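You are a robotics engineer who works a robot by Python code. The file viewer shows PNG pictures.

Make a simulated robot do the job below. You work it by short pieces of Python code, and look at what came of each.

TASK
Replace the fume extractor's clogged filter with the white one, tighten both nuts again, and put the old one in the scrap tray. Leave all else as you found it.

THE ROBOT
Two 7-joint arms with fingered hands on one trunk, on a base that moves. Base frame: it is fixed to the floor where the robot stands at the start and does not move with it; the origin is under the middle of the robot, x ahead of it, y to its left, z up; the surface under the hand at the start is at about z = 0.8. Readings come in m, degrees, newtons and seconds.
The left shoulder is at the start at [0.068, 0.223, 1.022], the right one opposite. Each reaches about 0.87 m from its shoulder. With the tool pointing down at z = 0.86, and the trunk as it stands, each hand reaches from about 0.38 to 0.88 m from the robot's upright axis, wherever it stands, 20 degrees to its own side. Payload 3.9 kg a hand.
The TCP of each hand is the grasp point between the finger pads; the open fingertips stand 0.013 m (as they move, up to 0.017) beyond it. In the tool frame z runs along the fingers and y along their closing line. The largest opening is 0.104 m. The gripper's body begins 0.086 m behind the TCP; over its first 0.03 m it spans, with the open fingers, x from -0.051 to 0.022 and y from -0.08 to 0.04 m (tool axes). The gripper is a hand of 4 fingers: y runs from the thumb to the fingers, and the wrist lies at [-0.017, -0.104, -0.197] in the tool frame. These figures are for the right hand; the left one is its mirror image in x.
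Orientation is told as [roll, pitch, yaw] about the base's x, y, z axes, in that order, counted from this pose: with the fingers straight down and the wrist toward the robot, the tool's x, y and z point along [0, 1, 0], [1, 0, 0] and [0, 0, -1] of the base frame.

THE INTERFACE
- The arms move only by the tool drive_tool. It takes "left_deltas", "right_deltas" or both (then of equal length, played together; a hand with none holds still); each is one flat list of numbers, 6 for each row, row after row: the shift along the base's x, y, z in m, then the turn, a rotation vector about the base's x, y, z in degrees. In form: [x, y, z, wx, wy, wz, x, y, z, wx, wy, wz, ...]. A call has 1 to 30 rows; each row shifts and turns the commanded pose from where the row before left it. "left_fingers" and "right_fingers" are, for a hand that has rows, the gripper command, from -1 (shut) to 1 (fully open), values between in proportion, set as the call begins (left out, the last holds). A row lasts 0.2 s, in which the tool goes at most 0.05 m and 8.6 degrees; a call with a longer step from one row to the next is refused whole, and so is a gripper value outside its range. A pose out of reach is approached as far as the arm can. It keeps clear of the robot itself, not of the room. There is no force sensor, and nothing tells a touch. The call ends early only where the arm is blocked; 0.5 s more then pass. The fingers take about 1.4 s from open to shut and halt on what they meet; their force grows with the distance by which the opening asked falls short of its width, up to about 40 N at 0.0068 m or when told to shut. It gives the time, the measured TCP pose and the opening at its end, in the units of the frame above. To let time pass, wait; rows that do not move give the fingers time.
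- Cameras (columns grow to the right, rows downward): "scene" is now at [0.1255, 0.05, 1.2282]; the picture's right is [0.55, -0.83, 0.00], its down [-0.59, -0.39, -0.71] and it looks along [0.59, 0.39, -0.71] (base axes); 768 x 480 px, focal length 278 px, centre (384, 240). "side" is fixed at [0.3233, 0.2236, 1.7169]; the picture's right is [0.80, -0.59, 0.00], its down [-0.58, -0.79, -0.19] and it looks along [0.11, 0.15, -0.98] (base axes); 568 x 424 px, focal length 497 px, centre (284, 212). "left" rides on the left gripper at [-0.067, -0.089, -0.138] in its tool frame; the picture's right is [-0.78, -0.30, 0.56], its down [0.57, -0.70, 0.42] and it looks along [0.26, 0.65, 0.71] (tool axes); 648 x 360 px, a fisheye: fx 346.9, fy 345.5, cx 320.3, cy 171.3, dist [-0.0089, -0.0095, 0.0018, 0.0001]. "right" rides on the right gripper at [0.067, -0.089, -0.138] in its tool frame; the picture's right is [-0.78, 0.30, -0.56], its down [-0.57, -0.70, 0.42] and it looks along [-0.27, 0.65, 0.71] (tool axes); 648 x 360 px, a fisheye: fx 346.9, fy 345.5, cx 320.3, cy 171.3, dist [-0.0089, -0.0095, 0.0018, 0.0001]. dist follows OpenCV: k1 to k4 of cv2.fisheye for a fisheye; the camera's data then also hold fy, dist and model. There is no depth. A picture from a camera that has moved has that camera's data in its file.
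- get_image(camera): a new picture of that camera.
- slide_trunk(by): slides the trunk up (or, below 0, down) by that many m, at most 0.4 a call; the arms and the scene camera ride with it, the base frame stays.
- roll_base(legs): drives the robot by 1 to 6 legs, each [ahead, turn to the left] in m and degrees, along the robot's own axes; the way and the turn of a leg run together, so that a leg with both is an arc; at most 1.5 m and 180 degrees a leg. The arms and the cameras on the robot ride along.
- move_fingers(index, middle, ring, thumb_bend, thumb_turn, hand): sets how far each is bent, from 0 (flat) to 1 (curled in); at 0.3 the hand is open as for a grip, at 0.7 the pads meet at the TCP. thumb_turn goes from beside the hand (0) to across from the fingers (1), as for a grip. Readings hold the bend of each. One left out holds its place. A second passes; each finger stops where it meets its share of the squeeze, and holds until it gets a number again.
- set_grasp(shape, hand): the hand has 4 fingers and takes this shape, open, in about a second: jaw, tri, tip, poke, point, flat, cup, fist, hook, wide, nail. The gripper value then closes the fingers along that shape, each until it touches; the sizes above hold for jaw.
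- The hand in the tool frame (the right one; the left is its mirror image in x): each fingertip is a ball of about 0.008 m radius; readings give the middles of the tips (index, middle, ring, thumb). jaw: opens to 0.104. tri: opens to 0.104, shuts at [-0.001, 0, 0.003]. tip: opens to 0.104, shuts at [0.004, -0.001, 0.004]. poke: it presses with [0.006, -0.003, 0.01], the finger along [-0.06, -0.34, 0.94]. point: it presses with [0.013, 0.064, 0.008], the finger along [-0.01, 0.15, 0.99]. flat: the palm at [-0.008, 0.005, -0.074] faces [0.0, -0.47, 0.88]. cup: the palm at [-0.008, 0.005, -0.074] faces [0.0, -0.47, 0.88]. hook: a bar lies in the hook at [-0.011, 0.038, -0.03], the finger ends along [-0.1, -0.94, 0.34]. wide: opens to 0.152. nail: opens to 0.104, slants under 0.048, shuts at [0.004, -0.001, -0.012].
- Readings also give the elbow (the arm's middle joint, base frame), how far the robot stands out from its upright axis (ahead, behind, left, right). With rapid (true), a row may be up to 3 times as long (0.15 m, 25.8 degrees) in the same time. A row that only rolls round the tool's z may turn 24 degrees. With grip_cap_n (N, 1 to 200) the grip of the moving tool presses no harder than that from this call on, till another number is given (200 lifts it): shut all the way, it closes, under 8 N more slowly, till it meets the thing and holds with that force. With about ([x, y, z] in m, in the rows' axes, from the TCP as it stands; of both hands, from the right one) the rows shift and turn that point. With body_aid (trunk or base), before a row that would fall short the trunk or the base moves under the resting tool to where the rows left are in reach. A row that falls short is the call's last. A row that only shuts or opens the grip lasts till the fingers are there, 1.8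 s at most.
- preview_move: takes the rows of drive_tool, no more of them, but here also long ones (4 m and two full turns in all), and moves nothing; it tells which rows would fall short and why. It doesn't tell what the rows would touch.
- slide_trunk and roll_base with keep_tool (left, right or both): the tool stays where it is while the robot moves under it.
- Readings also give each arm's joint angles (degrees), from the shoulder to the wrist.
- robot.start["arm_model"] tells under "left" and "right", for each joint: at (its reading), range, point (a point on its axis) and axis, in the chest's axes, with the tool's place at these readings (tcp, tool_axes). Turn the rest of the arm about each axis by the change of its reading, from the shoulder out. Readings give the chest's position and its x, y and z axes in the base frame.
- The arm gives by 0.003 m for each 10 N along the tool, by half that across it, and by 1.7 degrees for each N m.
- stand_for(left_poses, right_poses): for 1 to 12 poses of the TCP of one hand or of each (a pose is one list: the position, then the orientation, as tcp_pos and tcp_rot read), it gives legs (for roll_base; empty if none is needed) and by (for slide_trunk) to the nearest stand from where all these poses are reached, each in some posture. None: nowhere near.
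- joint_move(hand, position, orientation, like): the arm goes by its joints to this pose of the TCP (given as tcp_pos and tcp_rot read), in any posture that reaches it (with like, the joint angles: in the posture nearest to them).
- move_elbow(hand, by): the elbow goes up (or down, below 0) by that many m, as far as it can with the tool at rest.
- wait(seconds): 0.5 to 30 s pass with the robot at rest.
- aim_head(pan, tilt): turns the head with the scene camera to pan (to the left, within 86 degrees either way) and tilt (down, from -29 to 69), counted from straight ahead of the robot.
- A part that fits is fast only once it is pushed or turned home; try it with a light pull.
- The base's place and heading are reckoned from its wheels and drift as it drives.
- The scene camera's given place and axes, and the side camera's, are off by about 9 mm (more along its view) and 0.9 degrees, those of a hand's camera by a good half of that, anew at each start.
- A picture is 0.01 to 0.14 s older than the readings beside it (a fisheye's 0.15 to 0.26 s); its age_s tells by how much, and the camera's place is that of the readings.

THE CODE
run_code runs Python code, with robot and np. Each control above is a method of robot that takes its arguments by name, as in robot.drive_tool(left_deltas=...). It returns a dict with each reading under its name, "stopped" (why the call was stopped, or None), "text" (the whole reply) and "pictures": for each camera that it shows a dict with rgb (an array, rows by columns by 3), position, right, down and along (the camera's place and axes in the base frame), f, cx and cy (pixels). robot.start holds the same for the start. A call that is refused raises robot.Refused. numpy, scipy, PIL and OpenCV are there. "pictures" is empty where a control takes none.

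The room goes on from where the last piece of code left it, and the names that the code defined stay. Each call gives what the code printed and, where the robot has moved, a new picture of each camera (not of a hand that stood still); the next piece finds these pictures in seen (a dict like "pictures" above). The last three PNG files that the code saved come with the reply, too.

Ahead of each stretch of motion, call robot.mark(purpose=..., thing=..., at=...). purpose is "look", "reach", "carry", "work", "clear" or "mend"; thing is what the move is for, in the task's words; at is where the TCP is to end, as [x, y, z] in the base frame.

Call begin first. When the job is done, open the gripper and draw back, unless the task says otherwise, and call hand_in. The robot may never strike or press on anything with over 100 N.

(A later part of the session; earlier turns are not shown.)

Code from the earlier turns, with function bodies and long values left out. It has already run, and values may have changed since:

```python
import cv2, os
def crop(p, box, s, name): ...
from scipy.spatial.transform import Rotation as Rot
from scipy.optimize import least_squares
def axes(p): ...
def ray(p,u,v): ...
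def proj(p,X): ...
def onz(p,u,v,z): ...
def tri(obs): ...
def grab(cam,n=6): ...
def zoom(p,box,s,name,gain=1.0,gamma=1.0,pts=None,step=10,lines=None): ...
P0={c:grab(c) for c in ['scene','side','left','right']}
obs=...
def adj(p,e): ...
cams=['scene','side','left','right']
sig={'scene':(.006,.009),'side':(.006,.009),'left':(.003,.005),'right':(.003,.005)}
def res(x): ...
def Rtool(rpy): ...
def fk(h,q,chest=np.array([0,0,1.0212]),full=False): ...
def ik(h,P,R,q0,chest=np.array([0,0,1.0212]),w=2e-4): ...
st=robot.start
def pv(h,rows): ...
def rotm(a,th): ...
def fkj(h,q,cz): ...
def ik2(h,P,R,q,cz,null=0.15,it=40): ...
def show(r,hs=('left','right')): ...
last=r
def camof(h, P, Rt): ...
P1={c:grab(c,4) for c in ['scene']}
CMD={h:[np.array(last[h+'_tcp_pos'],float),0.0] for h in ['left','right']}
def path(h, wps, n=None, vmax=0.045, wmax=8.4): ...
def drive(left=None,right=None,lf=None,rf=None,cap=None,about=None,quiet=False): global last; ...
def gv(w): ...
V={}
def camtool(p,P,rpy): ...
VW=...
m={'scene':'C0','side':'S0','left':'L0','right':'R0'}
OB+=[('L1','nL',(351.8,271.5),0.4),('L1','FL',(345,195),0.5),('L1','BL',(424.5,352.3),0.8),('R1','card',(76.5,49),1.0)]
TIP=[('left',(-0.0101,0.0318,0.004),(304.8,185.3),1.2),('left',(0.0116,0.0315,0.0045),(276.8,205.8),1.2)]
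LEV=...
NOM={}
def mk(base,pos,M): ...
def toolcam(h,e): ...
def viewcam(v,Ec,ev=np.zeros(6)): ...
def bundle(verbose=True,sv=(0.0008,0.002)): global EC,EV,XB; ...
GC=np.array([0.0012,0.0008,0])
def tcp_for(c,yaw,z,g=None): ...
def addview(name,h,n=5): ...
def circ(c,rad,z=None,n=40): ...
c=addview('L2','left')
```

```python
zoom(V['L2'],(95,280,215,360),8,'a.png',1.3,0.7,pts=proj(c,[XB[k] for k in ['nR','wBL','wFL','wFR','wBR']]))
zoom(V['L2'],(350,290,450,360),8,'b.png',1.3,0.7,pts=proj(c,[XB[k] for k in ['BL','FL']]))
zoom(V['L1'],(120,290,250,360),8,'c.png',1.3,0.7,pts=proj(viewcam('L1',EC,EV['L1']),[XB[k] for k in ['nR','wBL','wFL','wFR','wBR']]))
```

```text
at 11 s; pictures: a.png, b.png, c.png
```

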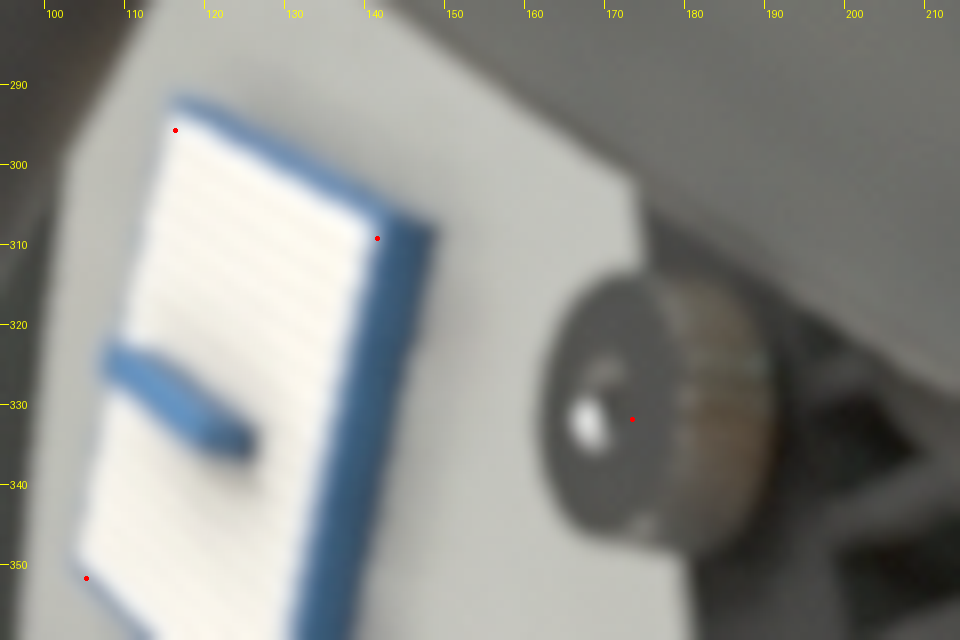

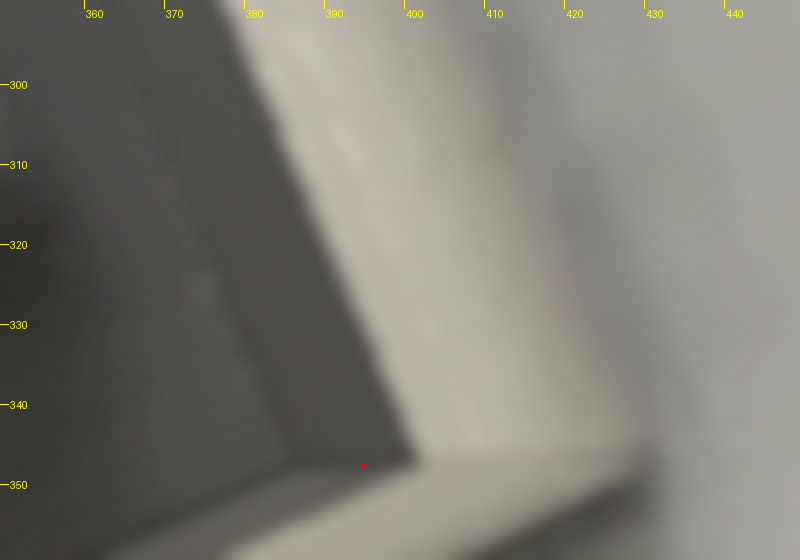

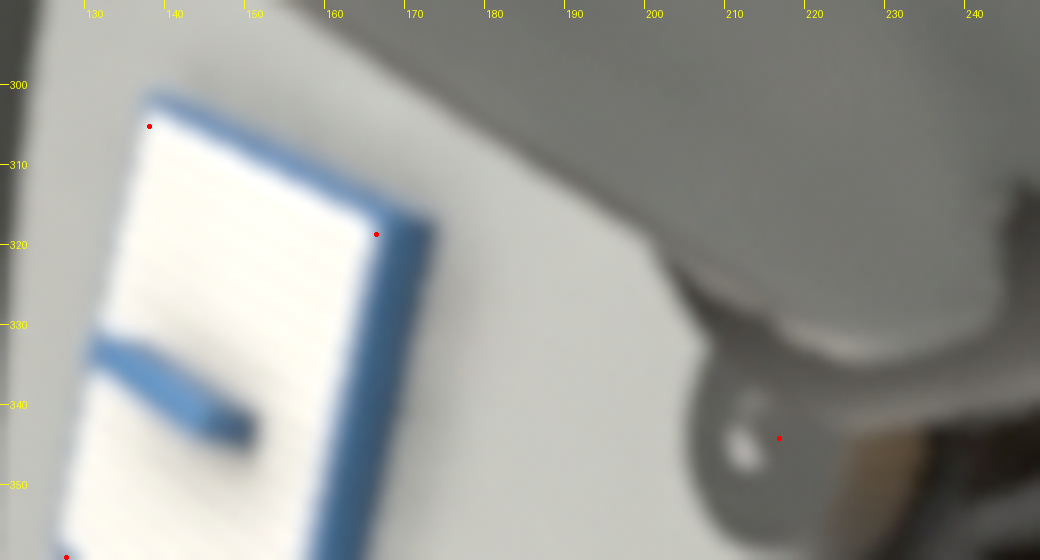

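```python
OB=[o for o in OB if not (o[0]=='L1' and o[1]=='BL')]
OB+=[('L1','covBLbot',(424.5,352.3),0.8),('L2','covBLbot',(402,347),0.5),('L0','covBLbot',(475.5,108.5),0.7),('L2','BL',(386.3,347.8),0.7),
 ('L2','nL',(310.8,247),0.5),('L2','nR',(171,330),0.7),('L1','nR',(215,343),1.0),
 ('L2','wFR',(116,293.8),0.7),('L2','wFL',(141,307.6),0.7),('L1','wFR',(137.8,303),0.7),('L1','wFL',(166,317.3),0.7)]
LEV+=[('covBLbot','covFLbot')]
VW['L2']=('left',V['L2'],(np.array([0.4382,0.3113,0.9019]),[-0.3,-0.3,-149.8]))
VW['L1']=('left',V['L1'],(np.array([0.4342,0.3111,0.9429]),VW['L1'][2][1]))
VW['L0']=('left',P0['left'],(np.array([0.3486,0.4954,1.0366]),[0,0,0]))
bundle(sv=(0.0006,0.002))
print(proj(toolcam('left',EC['left']),[t[1] for t in TIP]))
```

```text
cost 40.21381171658866 100
scene [-0.009  -0.0058  0.0139 -0.009   0.0152 -0.0019]
side [ 0.0015 -0.0041  0.0009  0.0008  0.0056 -0.0077]
left [-0.0027  0.0048  0.0113 -0.0058 -0.0005 -0.007 ]
right [ 0.0009 -0.0001 -0.0016 -0.0004  0.      0.0041]
L0 [0.0004 0.     0.0001 0.0005 0.0001 0.0004]
R0 [ 0.      0.      0.0001  0.0002 -0.0001 -0.0001]
L1 [-0.0002 -0.0003  0.0002  0.0009  0.0004  0.0008]
R1 [-0.     -0.      0.      0.0002  0.0001 -0.0004]
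L2 [-0.0001  0.0003 -0.0005 -0.0005 -0.0003  0.0003]
BL [0.4839 0.3497 0.8762] [0.0006 0.0006 0.0012]
BR [0.5591 0.2217 0.8762] [0.0009 0.001  0.0012]
FL [0.3798 0.2885 0.8761] [0.0006 0.0007 0.0012]
FR [0.4556 0.1604 0.8762] [0.0009 0.0011 0.0012]
bodyFLbot [0.3789 0.2882 0.8034] [0.0008 0.0009 0.0016]
card [0.6131 0.2506 0.8034] [0.0012 0.0011 0.0016]
covBLbot [0.4838 0.3494 0.8559] [0.0006 0.0007 0.0016]
covFLbot [0.38   0.2892 0.856 ] [0.0008 0.0009 0.0015]
hBL [0.4652 0.2727 0.8933] [0.0008 0.0008 0.0013]
hFL [0.4561 0.2669 0.8932] [0.0008 0.0008 0.0012]
hFR [0.4749 0.2371 0.8931] [0.0009 0.0009 0.0013]
nL [0.4379 0.3094 0.8908] [0.0005 0.0007 0.0011]
nR [0.5018 0.2007 0.891 ] [0.0008 0.0009 0.0011]
wBL [ 0.5976 -0.0112  0.8111] [0.0014 0.0015 0.0016]
wBR [ 0.5932 -0.1037  0.811 ] [0.0015 0.0017 0.0016]
wFL [ 0.5051 -0.0068  0.8111] [0.0011 0.0014 0.0015]
wFR [ 0.5009 -0.0991  0.8112] [0.0013 0.0016 0.0016]
[[305.6106 184.8782]
 [276.3308 207.2499]]
at 11 s; pictures: none, as the robot has not moved
```

```python
NL=XB['nL'].copy(); NR=XB['nR'].copy()
r=drive(path('left',[(tcp_for(NL,-150,0.8905)+[0.0003,-0.0003,0],-150,0.007)]),lf=gv(0.042))
r=drive(np.zeros((1,6)),lf=-1,cap=15)
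c=addview('L3','left')
zoom(V['L3'],(220,130,400,320),5.5,'a.png',1.5,0.7,pts=proj(c,[XB[k] for k in ['nL','FL','BL','hFL']]),lines=[proj(c,circ(XB['nL'],0.013)),proj(c,circ(XB['nL'],0.013,0.882))])
```

```text
left cmd [0.4383 0.3105 0.8905] -150.0 meas [0.4389, 0.3109, 0.8913] [-0.2, 0.0, -149.7] w 0.0388 bend [0.54, 0.54, 0.95, 0.56, 1.0] 
    tips [[-0.0092, 0.0281, 0.0038], [0.0116, 0.0276, 0.004], [0.0307, -0.0068, -0.0532], [0.0, -0.0258, 0.0027]] q [29, 56, -41, 90, 94, -100, -120]
left cmd [0.4383 0.3105 0.8905] -150.0 meas [0.4393, 0.3117, 0.8913] [-0.2, 0.2, -149.8] w 0.0304 bend [0.59, 0.61, 0.95, 0.57, 1.0] 
    tips [[-0.0089, 0.022, 0.0038], [0.0118, 0.0204, 0.0041], [0.0307, -0.0068, -0.0532], [0.0, -0.0258, 0.0027]] q [29, 57, -41, 90, 94, -100, -120]
L3 cmd [0.4383 0.3105 0.8905] read [0.4393, 0.3117, 0.8913] cam [0.4391 0.3117 0.8908] fk [0.4379 0.3118 0.8921]
at 13 s; pictures: scene, left, side, a.png
```

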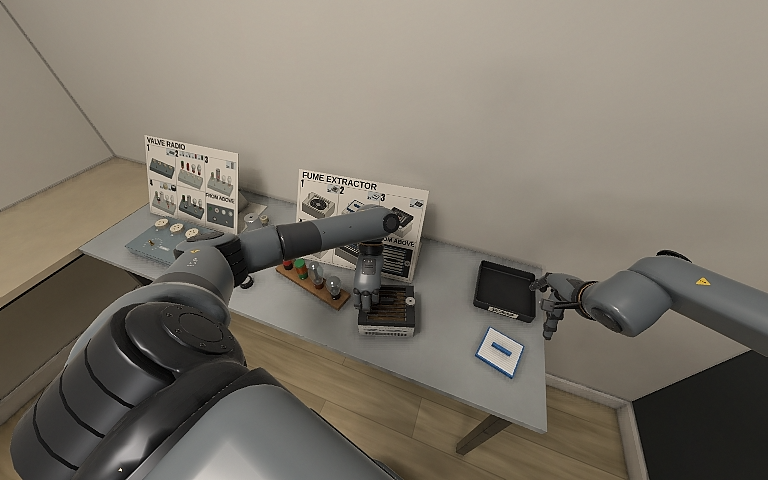

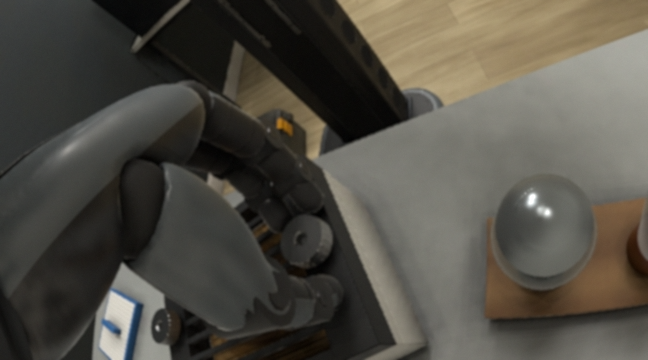

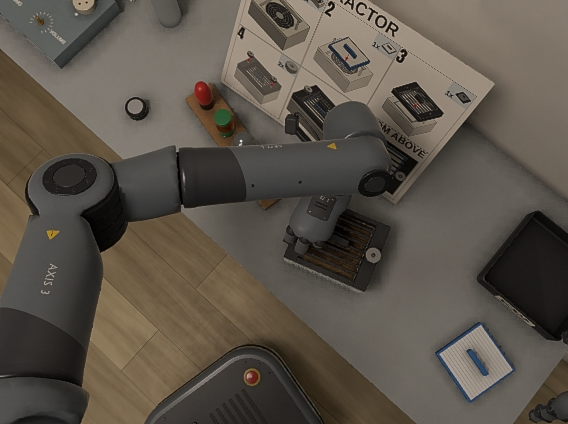

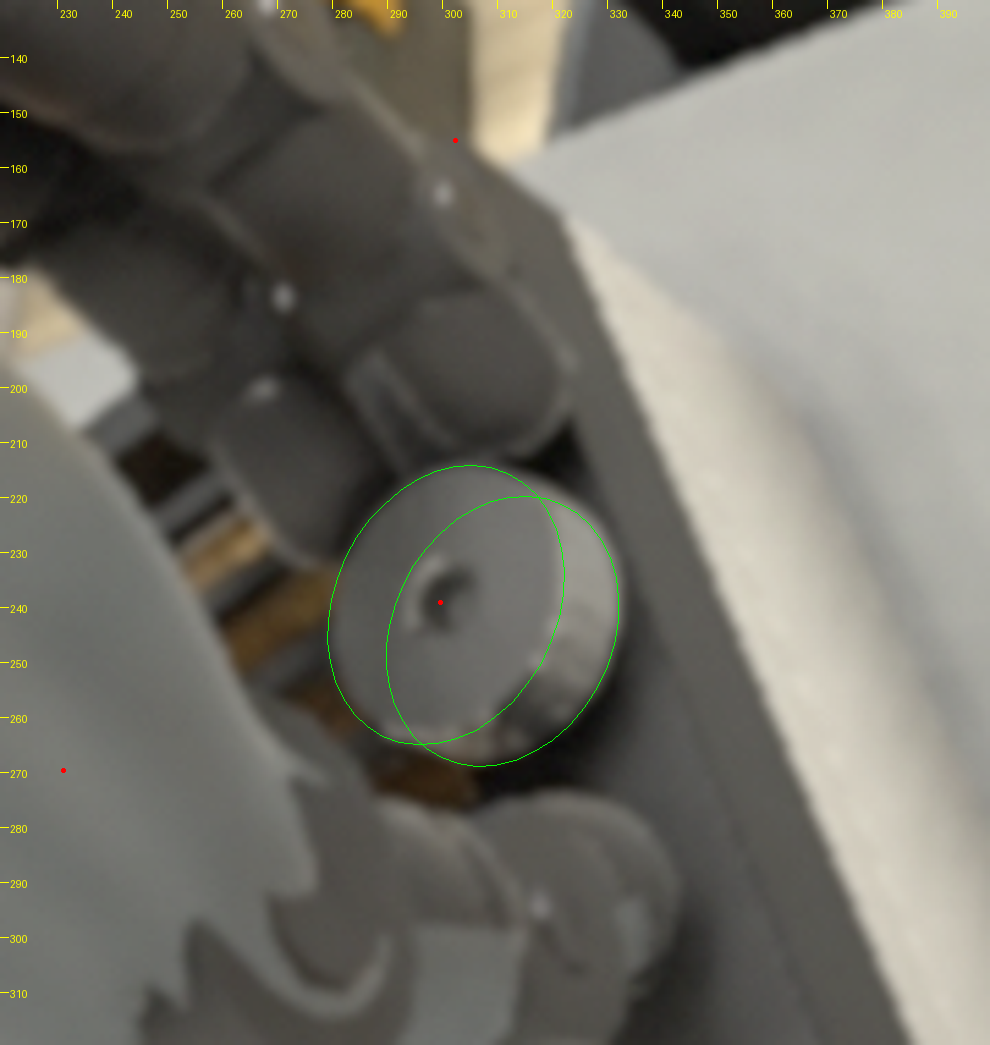

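```python
def balls(h,tips,rad=0.008):
    tc=toolcam(h,EC[h]); out=[]
    for t in tips:
        t=np.array(t); d=t-tc['position']; d/=np.linalg.norm(d); a=np.cross(d,[0,0,1]); a/=np.linalg.norm(a); b=np.cross(d,a)
        an=np.linspace(0,2*np.pi,30); out.append(proj(tc,t+rad*(np.cos(an)[:,None]*a+np.sin(an)[:,None]*b)))
    return out
p=grab('left',8)
zoom(p,(240,170,380,330),6.5,'a.png',2.2,0.8,lines=balls('left',last['left_fingertips']))
zoom(V['L1'],(240,170,380,330),6.5,'b.png',2.0,0.8,lines=balls('left',[[-0.0101, 0.0318, 0.004], [0.0116, 0.0315, 0.0045],[-0.0004, -0.0329, 0.0027]]))
print(last['text'])
```

```text
time_s: 12.6
left_tcp_pos: [0.4393, 0.3117, 0.8913]
left_tcp_rot: [-0.2, 0.2, -149.8]
left_gripper_width: 0.0304
left_shape: tri
left_bend: [0.59, 0.61, 0.95, 0.57, 1.0]
left_fingertips: [[-0.0089, 0.022, 0.0038], [0.0118, 0.0204, 0.0041], [0.0307, -0.0068, -0.0532], [0.0, -0.0258, 0.0027]]
left_joint angles: [28.6, 56.6, -41.1, 89.9, 93.8, -100.3, -120.1]
left_elbow: [0.2104, 0.4417, 1.1876]
right_tcp_pos: [0.5802, -0.0805, 1.0016]
right_tcp_rot: [0.0, -0.2, 20.1]
right_gripper_width: 0.1039
right_shape: jaw
right_bend: [0.3, 0.3, 0.3, 0.3, 0.98]
right_fingertips: [[0.0112, 0.0587, 0.0039], [-0.0106, 0.0594, 0.0044], [-0.0344, 0.0596, 0.0008], [0.0002, -0.0607, 0.0011]]
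right_joint angles: [77.4, 58.9, -88.2, 97.0, -119.8, 42.2, -129.4]
right_elbow: [0.3178, -0.3991, 1.3409]
left joints allow a turn about the tool's z of: [80.0, -270.0]
trunk travel left (down, up): [-0.775, 0.165]
robot x, y, heading: [0.0009, -0.0023, 0.2]
stands out: [0.661, 0.235, 0.518, 0.473]
chest position: [-0.0016, -0.0001, 1.3228]
chest axes: [[1.0, 0.0, 0.0003], [0.0, 1.0, 0.0002], [-0.0003, -0.0002, 1.0]]
head pan, tilt: [33.5, 45.1]
at 13 s; pictures: a.png, b.png
```

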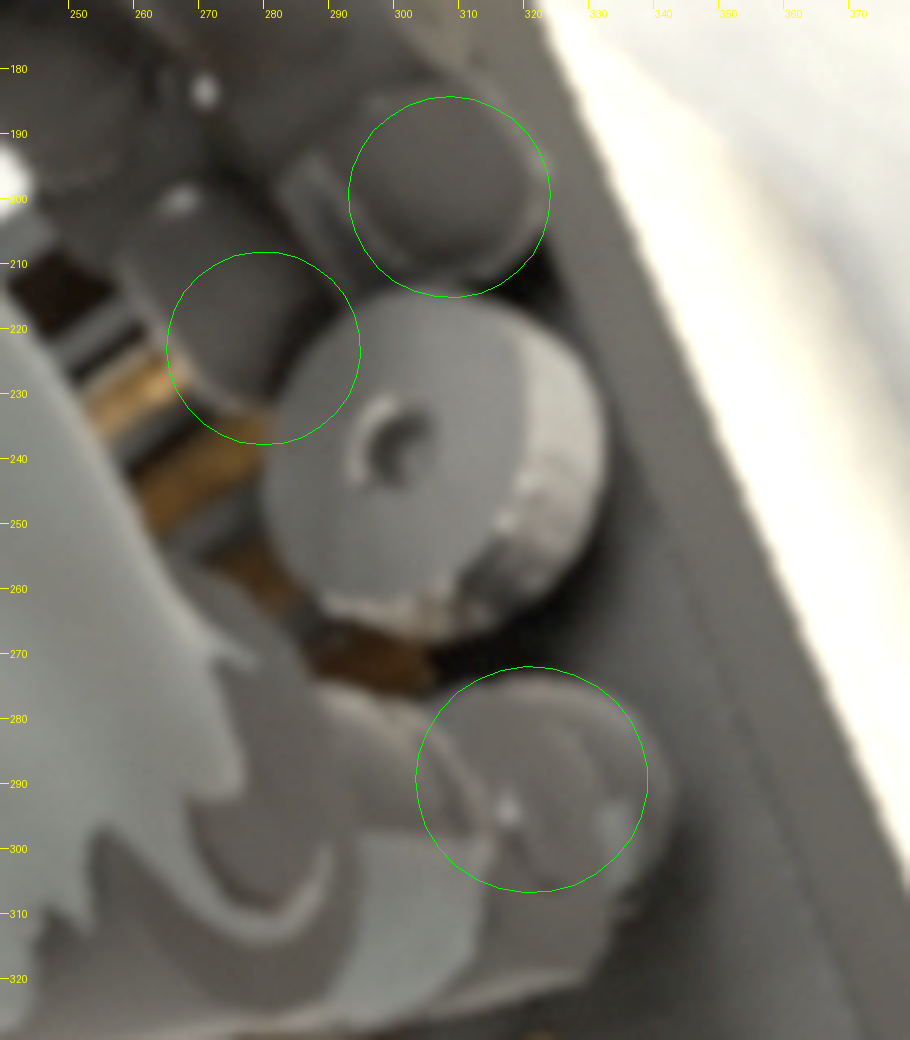

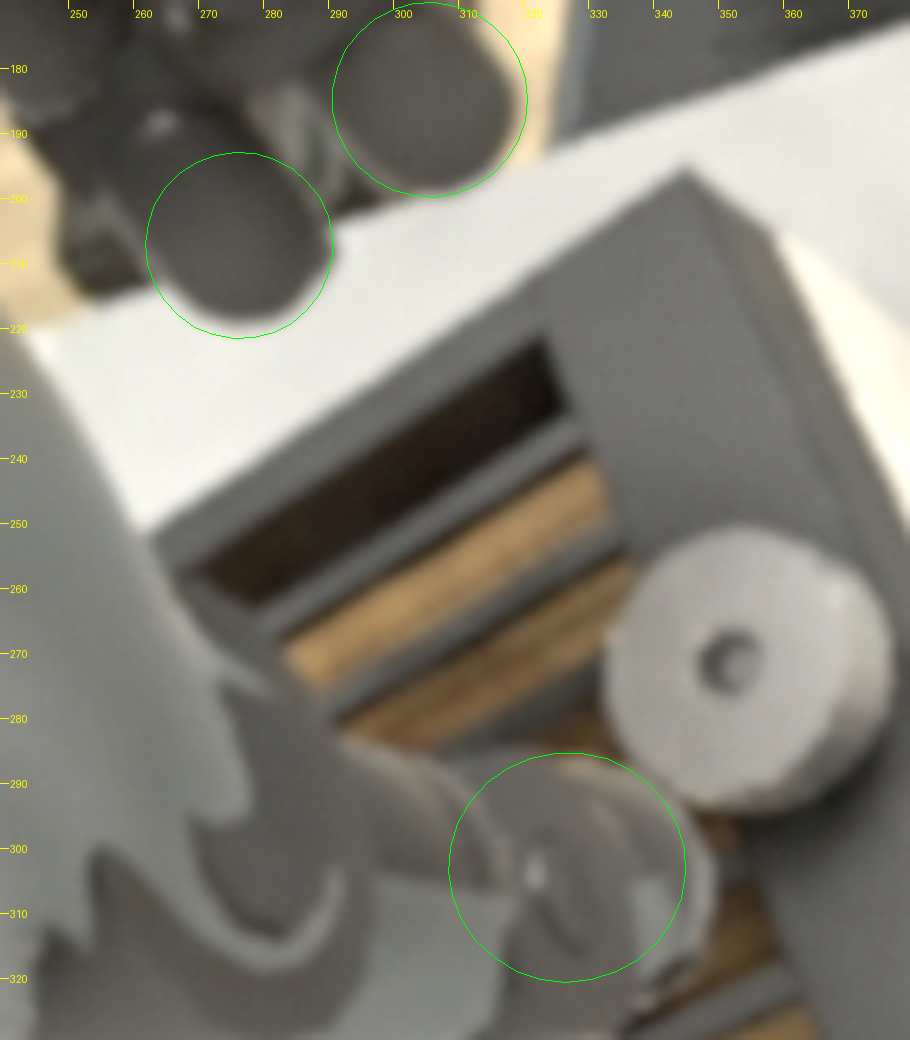

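```python
r=drive([[0,0,0.0025,0,0,0],[0]*6,[0]*6],lf=-1)
c=addview('L4','left')
zoom(V['L4'],(240,170,380,330),6.5,'a.png',2.0,0.8,lines=balls('left',last['left_fingertips'])+[proj(c,circ(NL,0.013))])
```

```text
left cmd [0.4383 0.3105 0.893 ] -150.0 meas [0.4388, 0.3115, 0.8918] [-0.2, -0.1, -149.8] w 0.0169 bend [0.63, 0.64, 0.97, 0.64, 1.0] 
    tips [[-0.0083, 0.0181, 0.0031], [0.0113, 0.0163, 0.0031], [0.0301, -0.0068, -0.056], [0.0003, -0.0168, 0.0027]] q [29, 57, -41, 90, 94, -100, -120]
L4 cmd [0.4383 0.3105 0.893 ] read [0.4388, 0.3115, 0.8918] cam [0.4392 0.3107 0.8927] fk [0.4384 0.3121 0.8936]
at 14 s; pictures: scene, left, side, a.png
```

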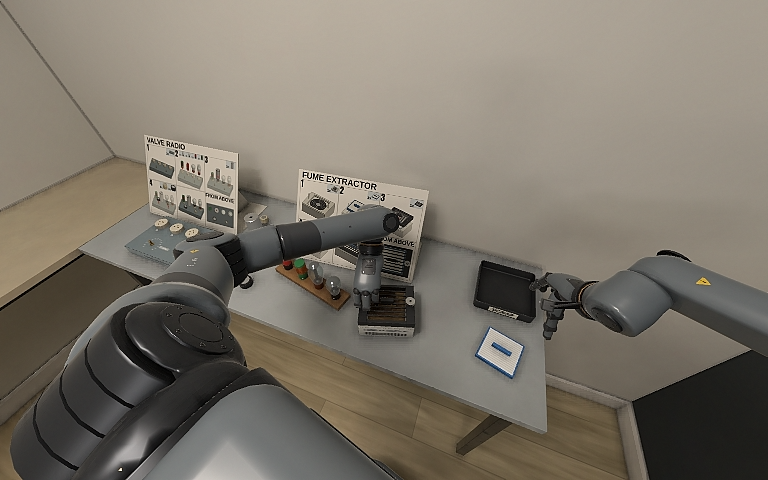

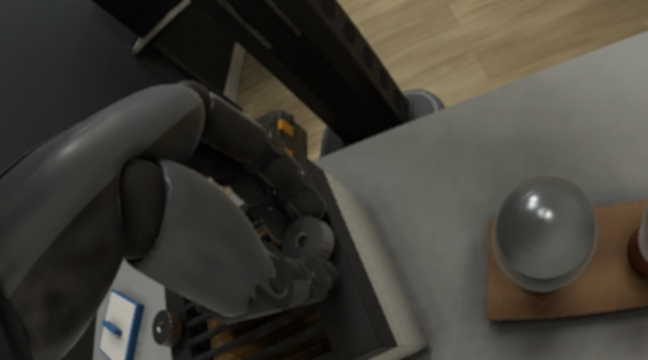

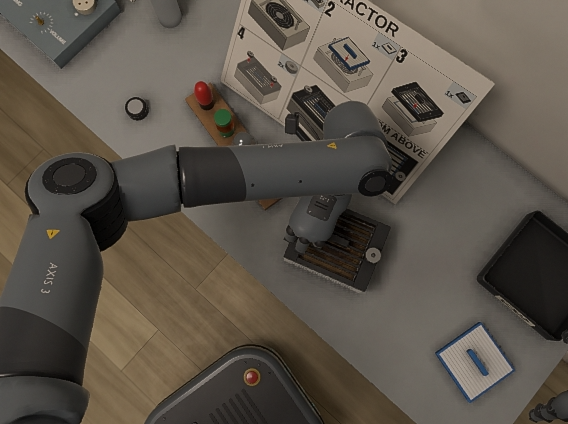

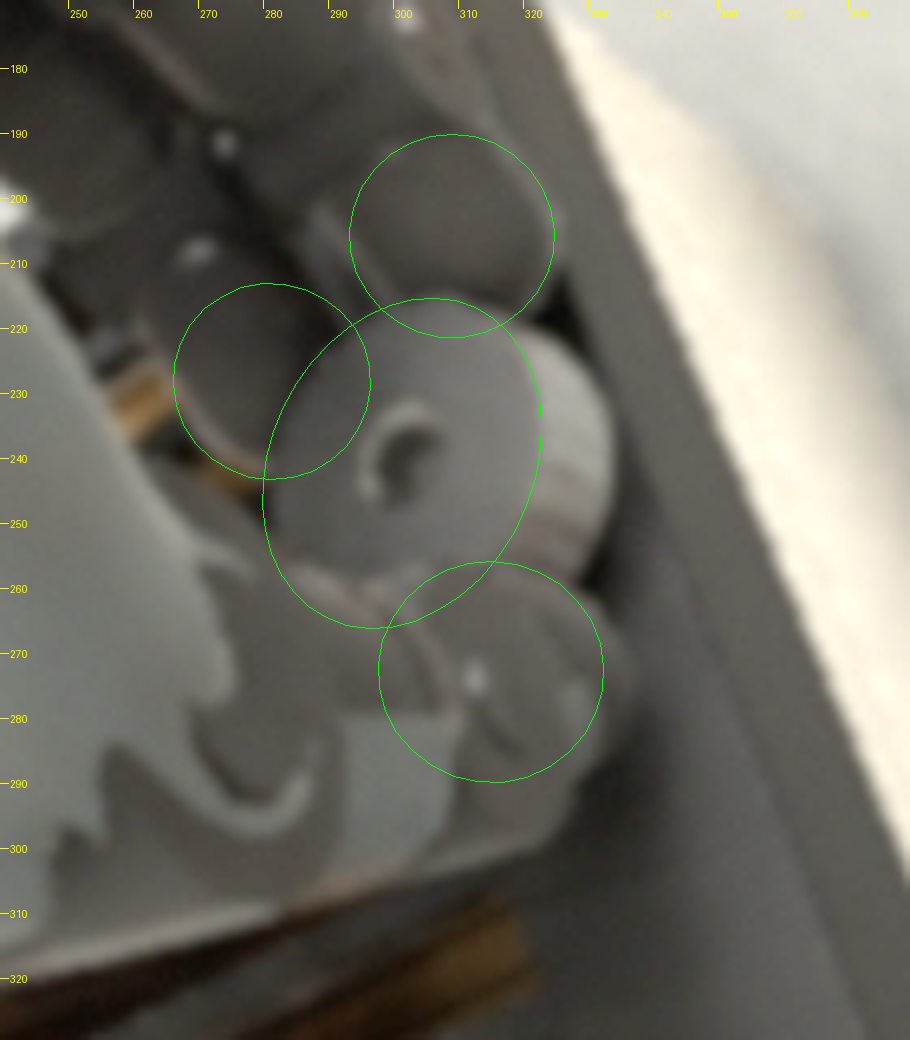

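```python
GC=np.array([0.0008,0.0018,0])
def turn(deg,step,dz=0.0,quiet=False,lf=None,cap=None):
    n=int(np.ceil(abs(deg)/step-1e-6)); ab=Rtool([0,0,CMD['left'][1]])@GC
    return drive([[0,0,dz/n,0,0,deg/n]]*n,about=ab,quiet=quiet,lf=lf,cap=cap)
def shift(ref,cur,box):
    a=cv2.cvtColor(ref['rgb'],cv2.COLOR_RGB2GRAY).astype(np.float32); b=cv2.cvtColor(cur['rgb'],cv2.COLOR_RGB2GRAY).astype(np.float32)
    t=a[box[1]:box[3],box[0]:box[2]]; W=np.array([[1,0,box[0]],[0,1,box[1]]],np.float32)
    try:
        cc,W=cv2.findTransformECC(t,b,W,cv2.MOTION_TRANSLATION,(cv2.TERM_CRITERIA_EPS|cv2.TERM_CRITERIA_COUNT,100,1e-6),None,3)
        return round(cc,3),(W[:,2]-box[:2]).round(2)
    except cv2.error: return None
def boxmoved():
    s=grab('side',3); k=grab('scene',3)
    print('side FR',shift(P0['side'],s,(352,278,374,298)),'BR',shift(P0['side'],s,(376,216,398,238)),'FL',shift(P0['side'],s,(276,248,294,266)),
          '| scene FR',shift(P1['scene'],k,(400,316,420,340)),'FL',shift(P1['scene'],k,(353,316,372,340)))
boxmoved()
robot.mark(purpose='work',thing='left nut',at=[0.438,0.310,0.895])
r=turn(45,7.5)
boxmoved()
c=addview('L5','left')
zoom(V['L5'],(240,170,380,330),6.5,'a.png',2.0,0.8,lines=balls('left',last['left_fingertips'])+[proj(c,circ(NL,0.013))])
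```

```text
side FR (0.998, array([-0.07, -0.05])) BR (0.995, array([-0.17, -0.33])) FL (0.985, array([-0.01, -0.16])) | scene FR (0.981, array([-0.18,  0.47])) FL (0.982, array([-0.02,  0.34]))
left cmd [0.4368 0.3109 0.893 ] -105.0 meas [0.4377, 0.3118, 0.8925] [-0.2, -0.1, -104.7] w 0.0164 bend [0.63, 0.64, 1.0, 0.64, 1.0] 
    tips [[-0.0086, 0.0168, 0.0039], [0.0111, 0.0155, 0.0036], [0.0298, -0.0049, -0.0647], [0.0006, -0.0166, 0.0028]] q [14, 64, -29, 98, 101, -77, -88]
side FR (0.998, array([ 0.01, -0.02])) BR (0.999, array([0.08, 0.04])) FL (0.994, array([ 0.02, -0.09])) | scene FR (0.989, array([-0.07,  0.26])) FL (0.989, array([0.13, 0.16]))
L5 cmd [0.4368 0.3109 0.893 ] read [0.4377, 0.3118, 0.8925] cam [0.4364 0.3123 0.8931] fk [0.4367 0.3112 0.8939]
at 15 s; pictures: scene, left, side, a.png
```

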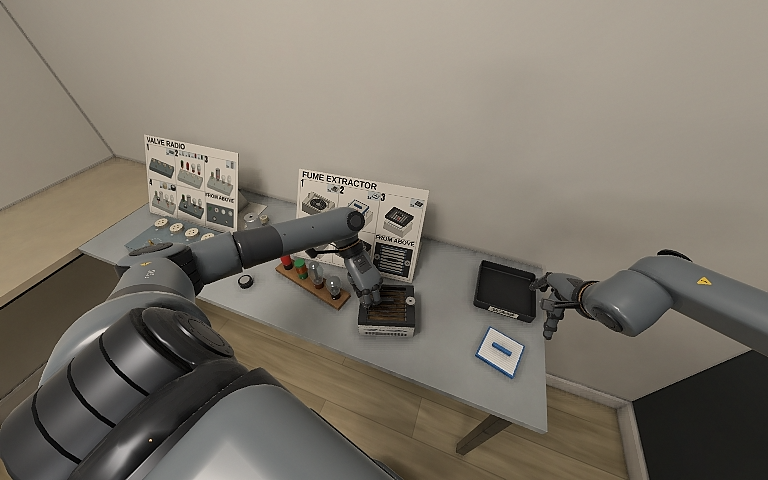

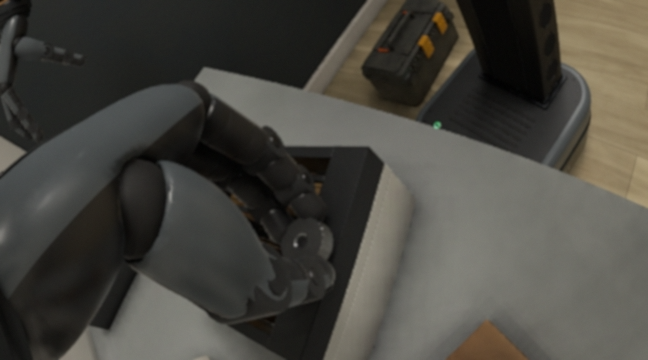

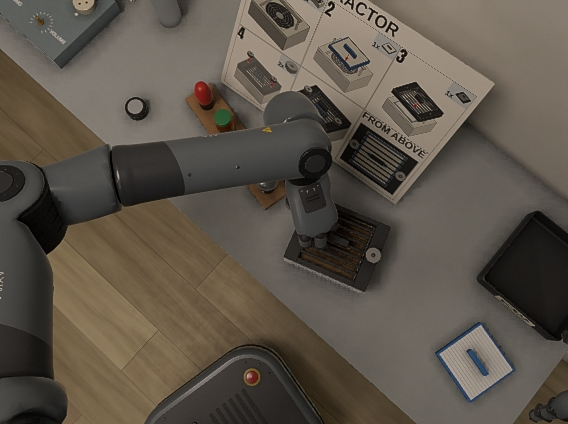

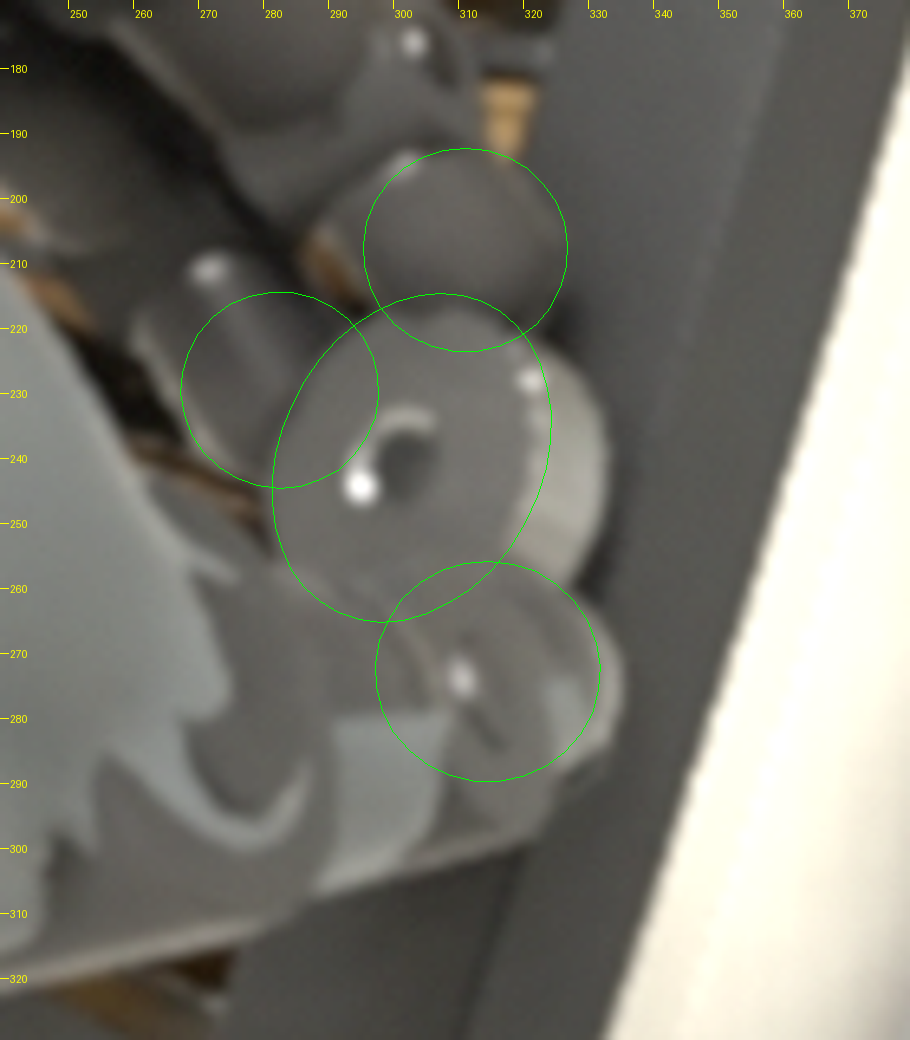

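```python
try:
    r=turn(180,12,dz=0.001)
except robot.Refused as e:
    print('refused',e); r=turn(180,8.5,dz=0.001)
boxmoved()
c=addview('L6','left')
zoom(V['L6'],(240,170,380,330),6.5,'a.png',2.0,0.8,lines=balls('left',last['left_fingertips'])+[proj(c,circ(NL,0.013))])
```

```text
left cmd [0.4375 0.307  0.894 ] 75.0 meas [0.437, 0.3065, 0.8936] [0.2, -0.1, 75.1] w 0.0165 bend [0.63, 0.64, 1.0, 0.65, 1.0] 
    tips [[-0.008, 0.0183, 0.0037], [0.0111, 0.0155, 0.0036], [0.0299, -0.0041, -0.0641], [0.0008, -0.0156, 0.0033]] q [-7, 11, -19, 108, -29, -99, 89]
side FR (0.727, array([8.32, 3.06])) BR (0.994, array([-0.28,  0.28])) FL (0.919, array([-1.77, -0.36])) | scene FR None FL (0.734, array([ 0.02, -0.79]))
L6 cmd [0.4375 0.307  0.894 ] read [0.437, 0.3065, 0.8936] cam [0.4361 0.3072 0.8933] fk [0.4371 0.3076 0.8941]
at 19 s; pictures: scene, left, side, a.png
```

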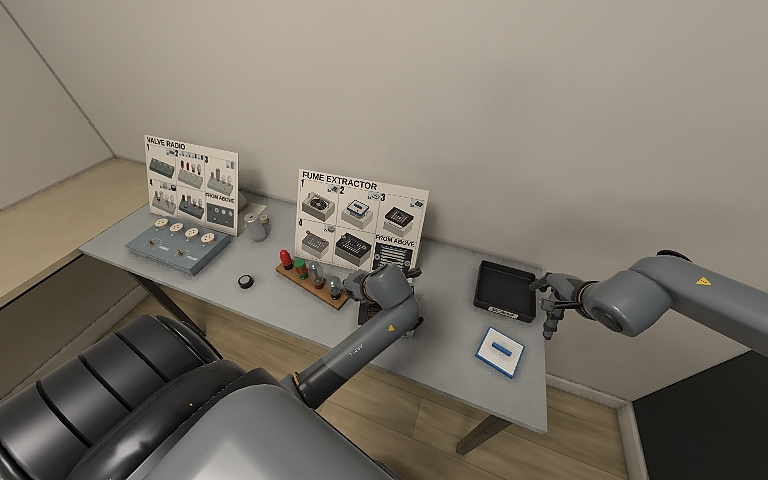

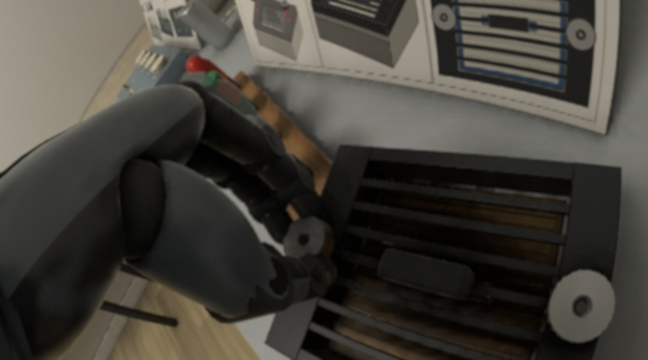

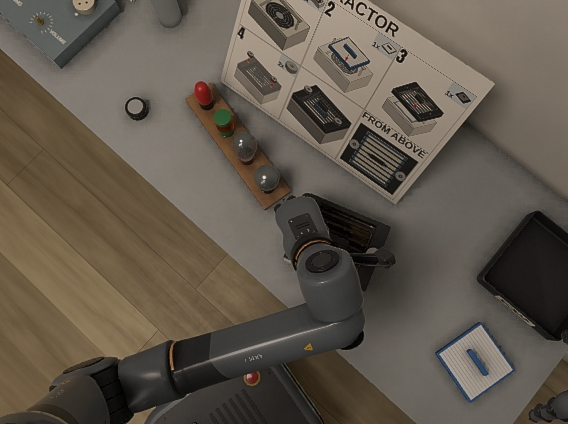

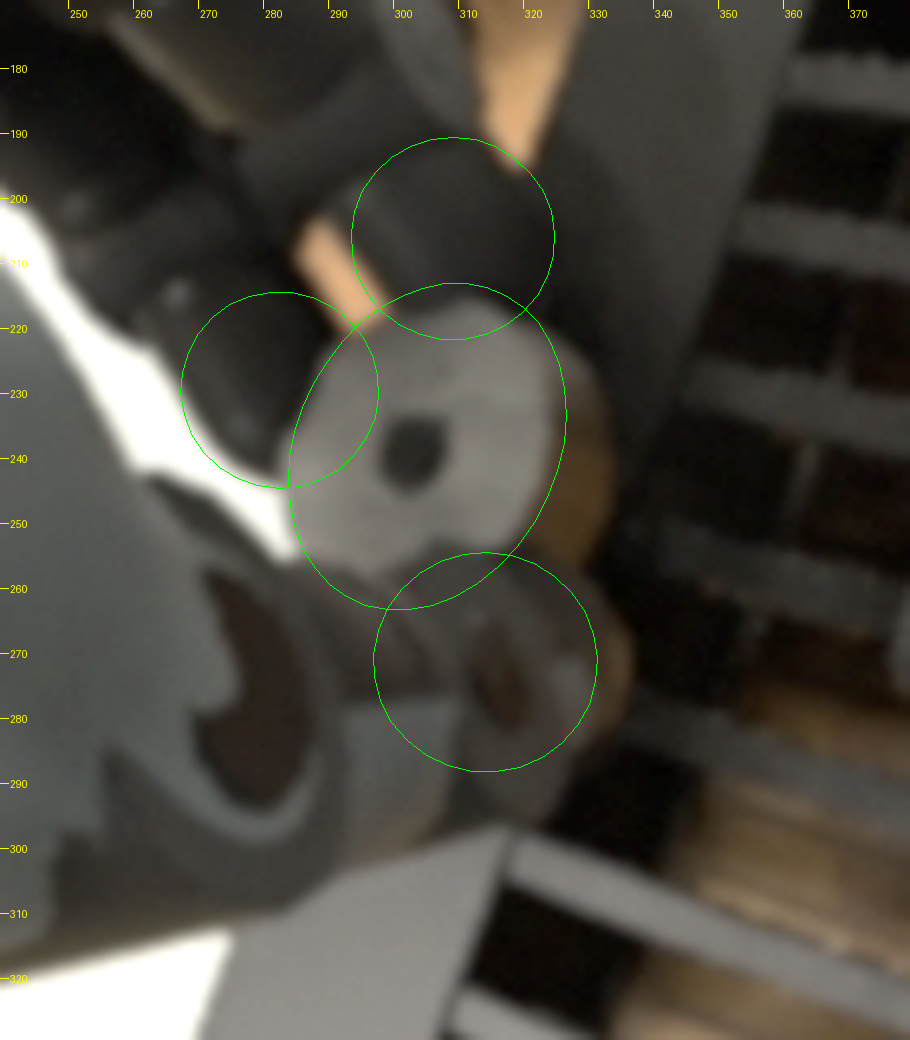

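```python
zoom(V['L6'],(530,110,648,360),4.2,'a.png',1.5,0.7,pts=proj(c,[XB[k] for k in ['nR','BR','card']]))
zoom(V['L6'],(250,130,490,360),4.4,'b.png',1.8,0.6,pts=proj(c,[XB[k] for k in ['BL','FL','hFL','hBL','hFR']]))
zoom(V['L5'],(330,130,430,230),8,'c.png',1.5,0.7,pts=proj(viewcam('L5',EC),[XB[k] for k in ['FL','covFLbot','bodyFLbot']]))
```

```text
at 19 s; pictures: a.png, b.png, c.png
```

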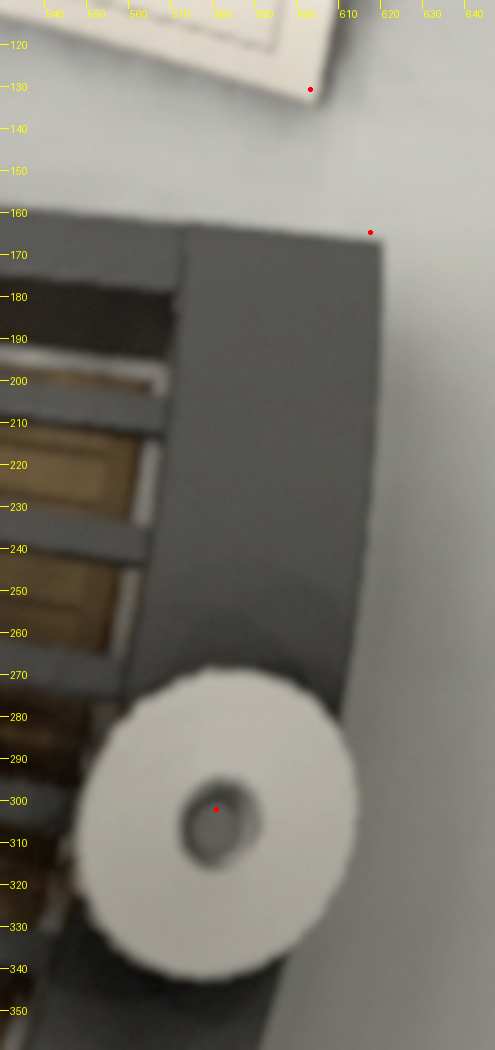

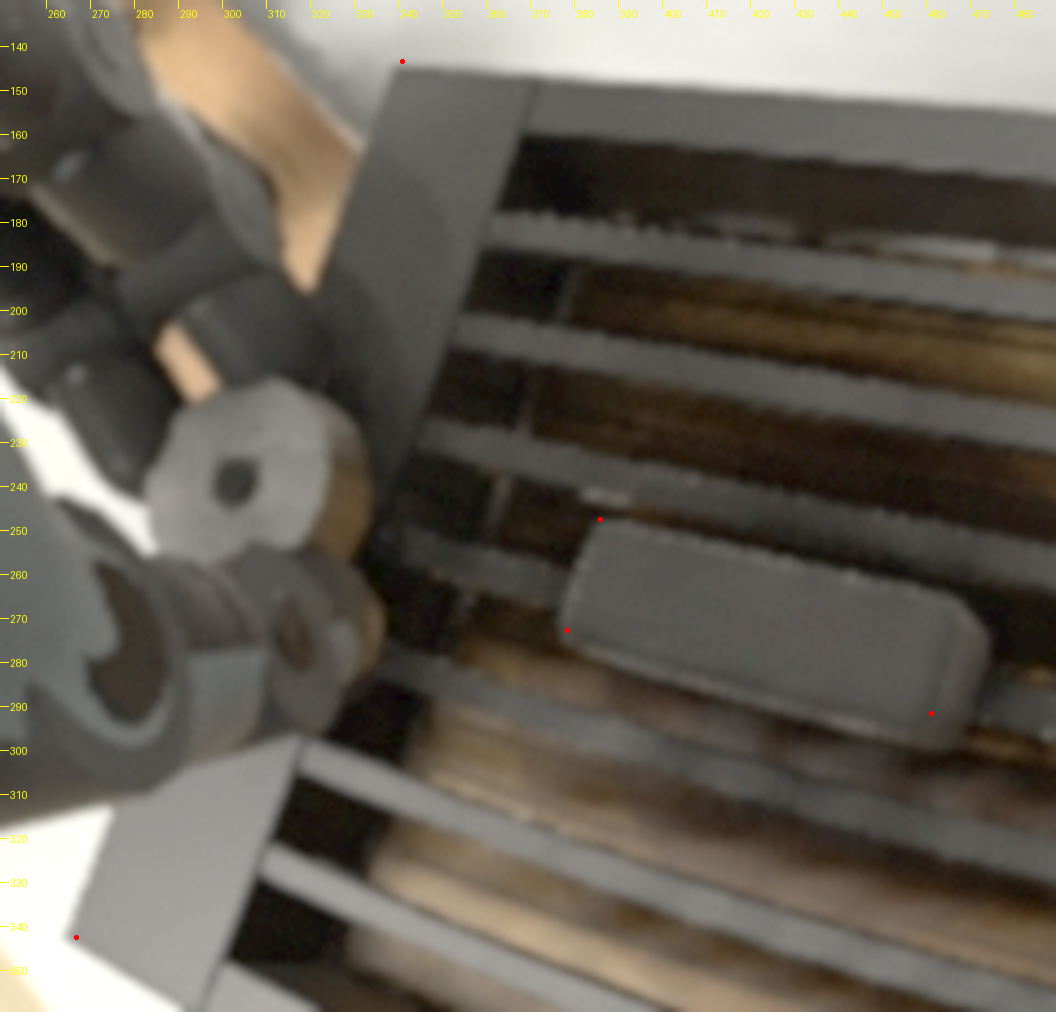

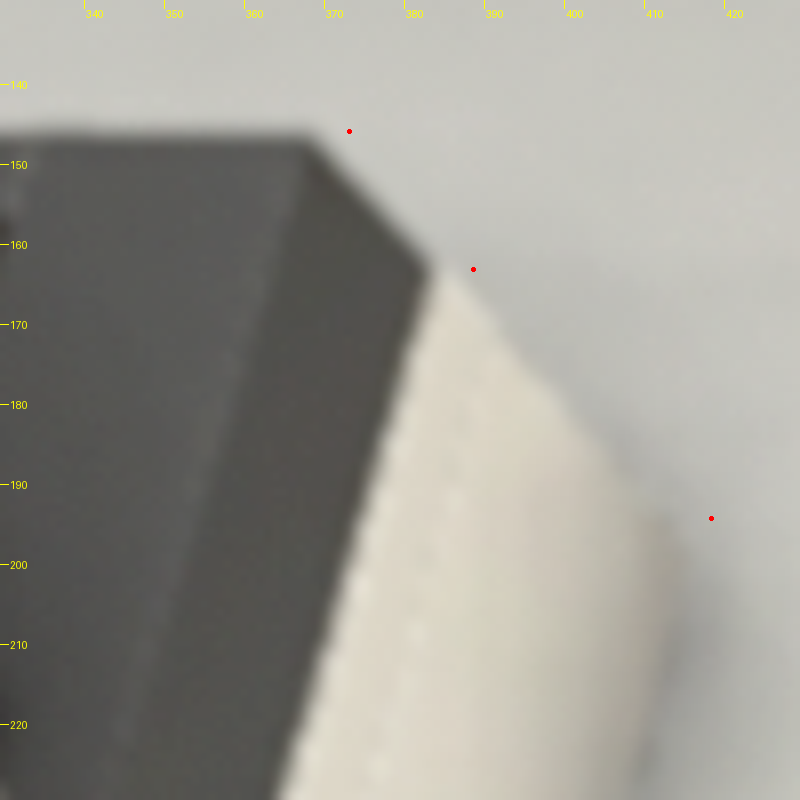

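```python
def setpose(name,P): VW[name]=(VW[name][0],VW[name][1],(np.array(P),VW[name][2][1]))
setpose('L3',[0.4388,0.3117,0.8914]); setpose('L4',[0.4388,0.3114,0.8927]); setpose('L5',[0.4369,0.3117,0.8932]); setpose('L6',[0.4368,0.3071,0.8937])
OB+=[('L6','BL',(339.5,144.6),0.5),('L6','BR',(620.5,166.8),0.5),('L6','FL',(264.3,342.3),0.5),('L6','nR',(581.8,305.3),0.5),('L6','card',(605.7,134.2),0.7),
('L5','FL',(368.3,146.2),0.5),('L5','covFLbot',(383.7,163),0.6),('L3','nL',(300,238.5),0.6),('L4','nL',(302,240.3),0.6)]
bundle(sv=(0.0005,0.002))
def onaxis(c,uv,xy):
    o,d=ray(c,*uv); t=((np.array(xy[:2])-o[:2])@d[:2])/(d[:2]@d[:2]); P=o+t*d; return P, np.linalg.norm(P[:2]-xy[:2])
for v,uv in [('L4',(302,240.3)),('L5',(300.5,240)),('L6',(303,239.3))]:
    print(v,onaxis(viewcam(v,EC,EV[v]),uv,XB['nL']))
```

```text
cost 57.169888963155664 118
scene [-0.0088 -0.0053  0.015  -0.0093  0.0156 -0.0009]
side [ 0.0014 -0.003   0.0012  0.      0.0065 -0.0075]
left [-0.0029  0.0047  0.0115 -0.005  -0.0017 -0.0096]
right [ 0.0014  0.0002 -0.002  -0.0017  0.001   0.0035]
L0 [ 0.0003 -0.      0.      0.0001  0.0006 -0.0004]
R0 [ 0.      0.      0.     -0.0001  0.0001 -0.0004]
L1 [-0.0002 -0.0005  0.0004  0.0001  0.0006  0.0008]
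R1 [-0.      0.      0.      0.0002  0.     -0.0003]
L2 [-0.0003 -0.     -0.0002 -0.001  -0.0005  0.0003]
L3 [ 0.0004 -0.0004  0.0002 -0.      0.      0.    ]
L4 [ 0.0001 -0.0003  0.0002 -0.      0.      0.    ]
L5 [-0.0007  0.0011 -0.0008  0.0007 -0.0005 -0.0012]
L6 [ 0.0004  0.0002 -0.      0.0007 -0.0015  0.0023]
BL [0.4833 0.3498 0.8776] [0.0004 0.0004 0.0008]
BR [0.5592 0.2214 0.8775] [0.0006 0.0006 0.0009]
FL [0.3801 0.2889 0.8777] [0.0003 0.0004 0.0008]
FR [0.4556 0.1607 0.8776] [0.0007 0.0008 0.0009]
bodyFLbot [0.3792 0.288  0.8041] [0.0007 0.0007 0.0013]
card [0.613  0.2501 0.8041] [0.0009 0.0007 0.0013]
covBLbot [0.4833 0.3498 0.8575] [0.0004 0.0005 0.0011]
covFLbot [0.3802 0.2889 0.8576] [0.0004 0.0006 0.0011]
hBL [0.4652 0.2728 0.8943] [0.0007 0.0006 0.001 ]
hFL [0.4561 0.267  0.8943] [0.0007 0.0006 0.001 ]
hFR [0.4749 0.2372 0.8941] [0.0007 0.0007 0.001 ]
nL [0.4378 0.3096 0.8915] [0.0003 0.0004 0.0008]
nR [0.5019 0.2009 0.8916] [0.0005 0.0006 0.0008]
wBL [ 0.5977 -0.0112  0.8116] [0.0012 0.0011 0.0013]
wBR [ 0.5934 -0.1037  0.8115] [0.0013 0.0013 0.0013]
wFL [ 0.5052 -0.0067  0.8115] [0.0009 0.001  0.0012]
wFR [ 0.501  -0.099   0.8116] [0.0011 0.0012 0.0013]
L4 (array([0.4377, 0.3096, 0.8914]), np.float64(5.773622258277983e-05))
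L5 (array([0.4373, 0.3094, 0.8899]), np.float64(0.0004683551079111417))
L6 (array([0.4375, 0.3095, 0.8916]), np.float64(0.00024684080015947976))
at 19 s; pictures: none, as the robot has not moved
```

```python
def back(deg,step=19,w=0.042,quiet=False,dP=(0,0,0)):
    n=int(np.ceil(abs(deg)/step-1e-6)); ab=Rtool([0,0,CMD['left'][1]])@GC
    return drive([[0]*6]+[[*(np.array(dP)/n),0,0,deg/n]]*n,about=ab,lf=gv(w),quiet=quiet)
t0=last['time_s']
r=back(-225); print(last['time_s']-t0)
boxmoved()
c=addview('L7','left')
zoom(V['L7'],(240,170,380,330),6.5,'a.png',2.0,0.8,lines=balls('left',last['left_fingertips'])+[proj(c,circ(XB['nL'],0.0125))])
for ref in ['L3','L4']:
    print(ref,'nut',shift(V[ref],V['L7'],(312,222,334,256)),'hole',shift(V[ref],V['L7'],(290,228,312,252)),'BL',shift(V[ref],V['L7'],(372,325,405,358)),'nR',shift(V[ref],V['L7'],(148,305,185,348)))
```

```text
left cmd [0.4383 0.3105 0.894 ] -150.0 meas [0.4382, 0.3106, 0.8943] [0.0, 0.1, -150.0] w 0.0413 bend [0.54, 0.54, 0.95, 0.55, 1.0] 
    tips [[-0.0093, 0.0289, 0.0036], [0.011, 0.0298, 0.0045], [0.0305, -0.0064, -0.0536], [0.0005, -0.0285, 0.0024]] q [31, 59, -44, 91, 97, -98, -120]
4.200000000000003
side FR (0.998, array([-0.  , -0.01])) BR (0.994, array([-0.17, -0.35])) FL (0.981, array([-0.16, -0.2 ])) | scene FR (0.996, array([-0.12, -0.04])) FL (0.978, array([-0.15, -0.08]))
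L7 cmd [0.4383 0.3105 0.894 ] read [0.4382, 0.3106, 0.8943] cam [0.4376 0.3112 0.8943] fk [0.4382 0.31   0.8956]
L3 nut (0.965, array([4.31, 2.76])) hole (0.939, array([4.71, 3.54])) BL (0.975, array([5.26, 2.5 ])) nR (0.994, array([4.18, 3.99]))
L4 nut (0.979, array([2.66, 1.08])) hole (0.926, array([3.17, 1.25])) BL (0.998, array([4.18, 0.93])) nR (0.993, array([2.92, 2.56]))
at 23 s; pictures: scene, left, side, a.png
```

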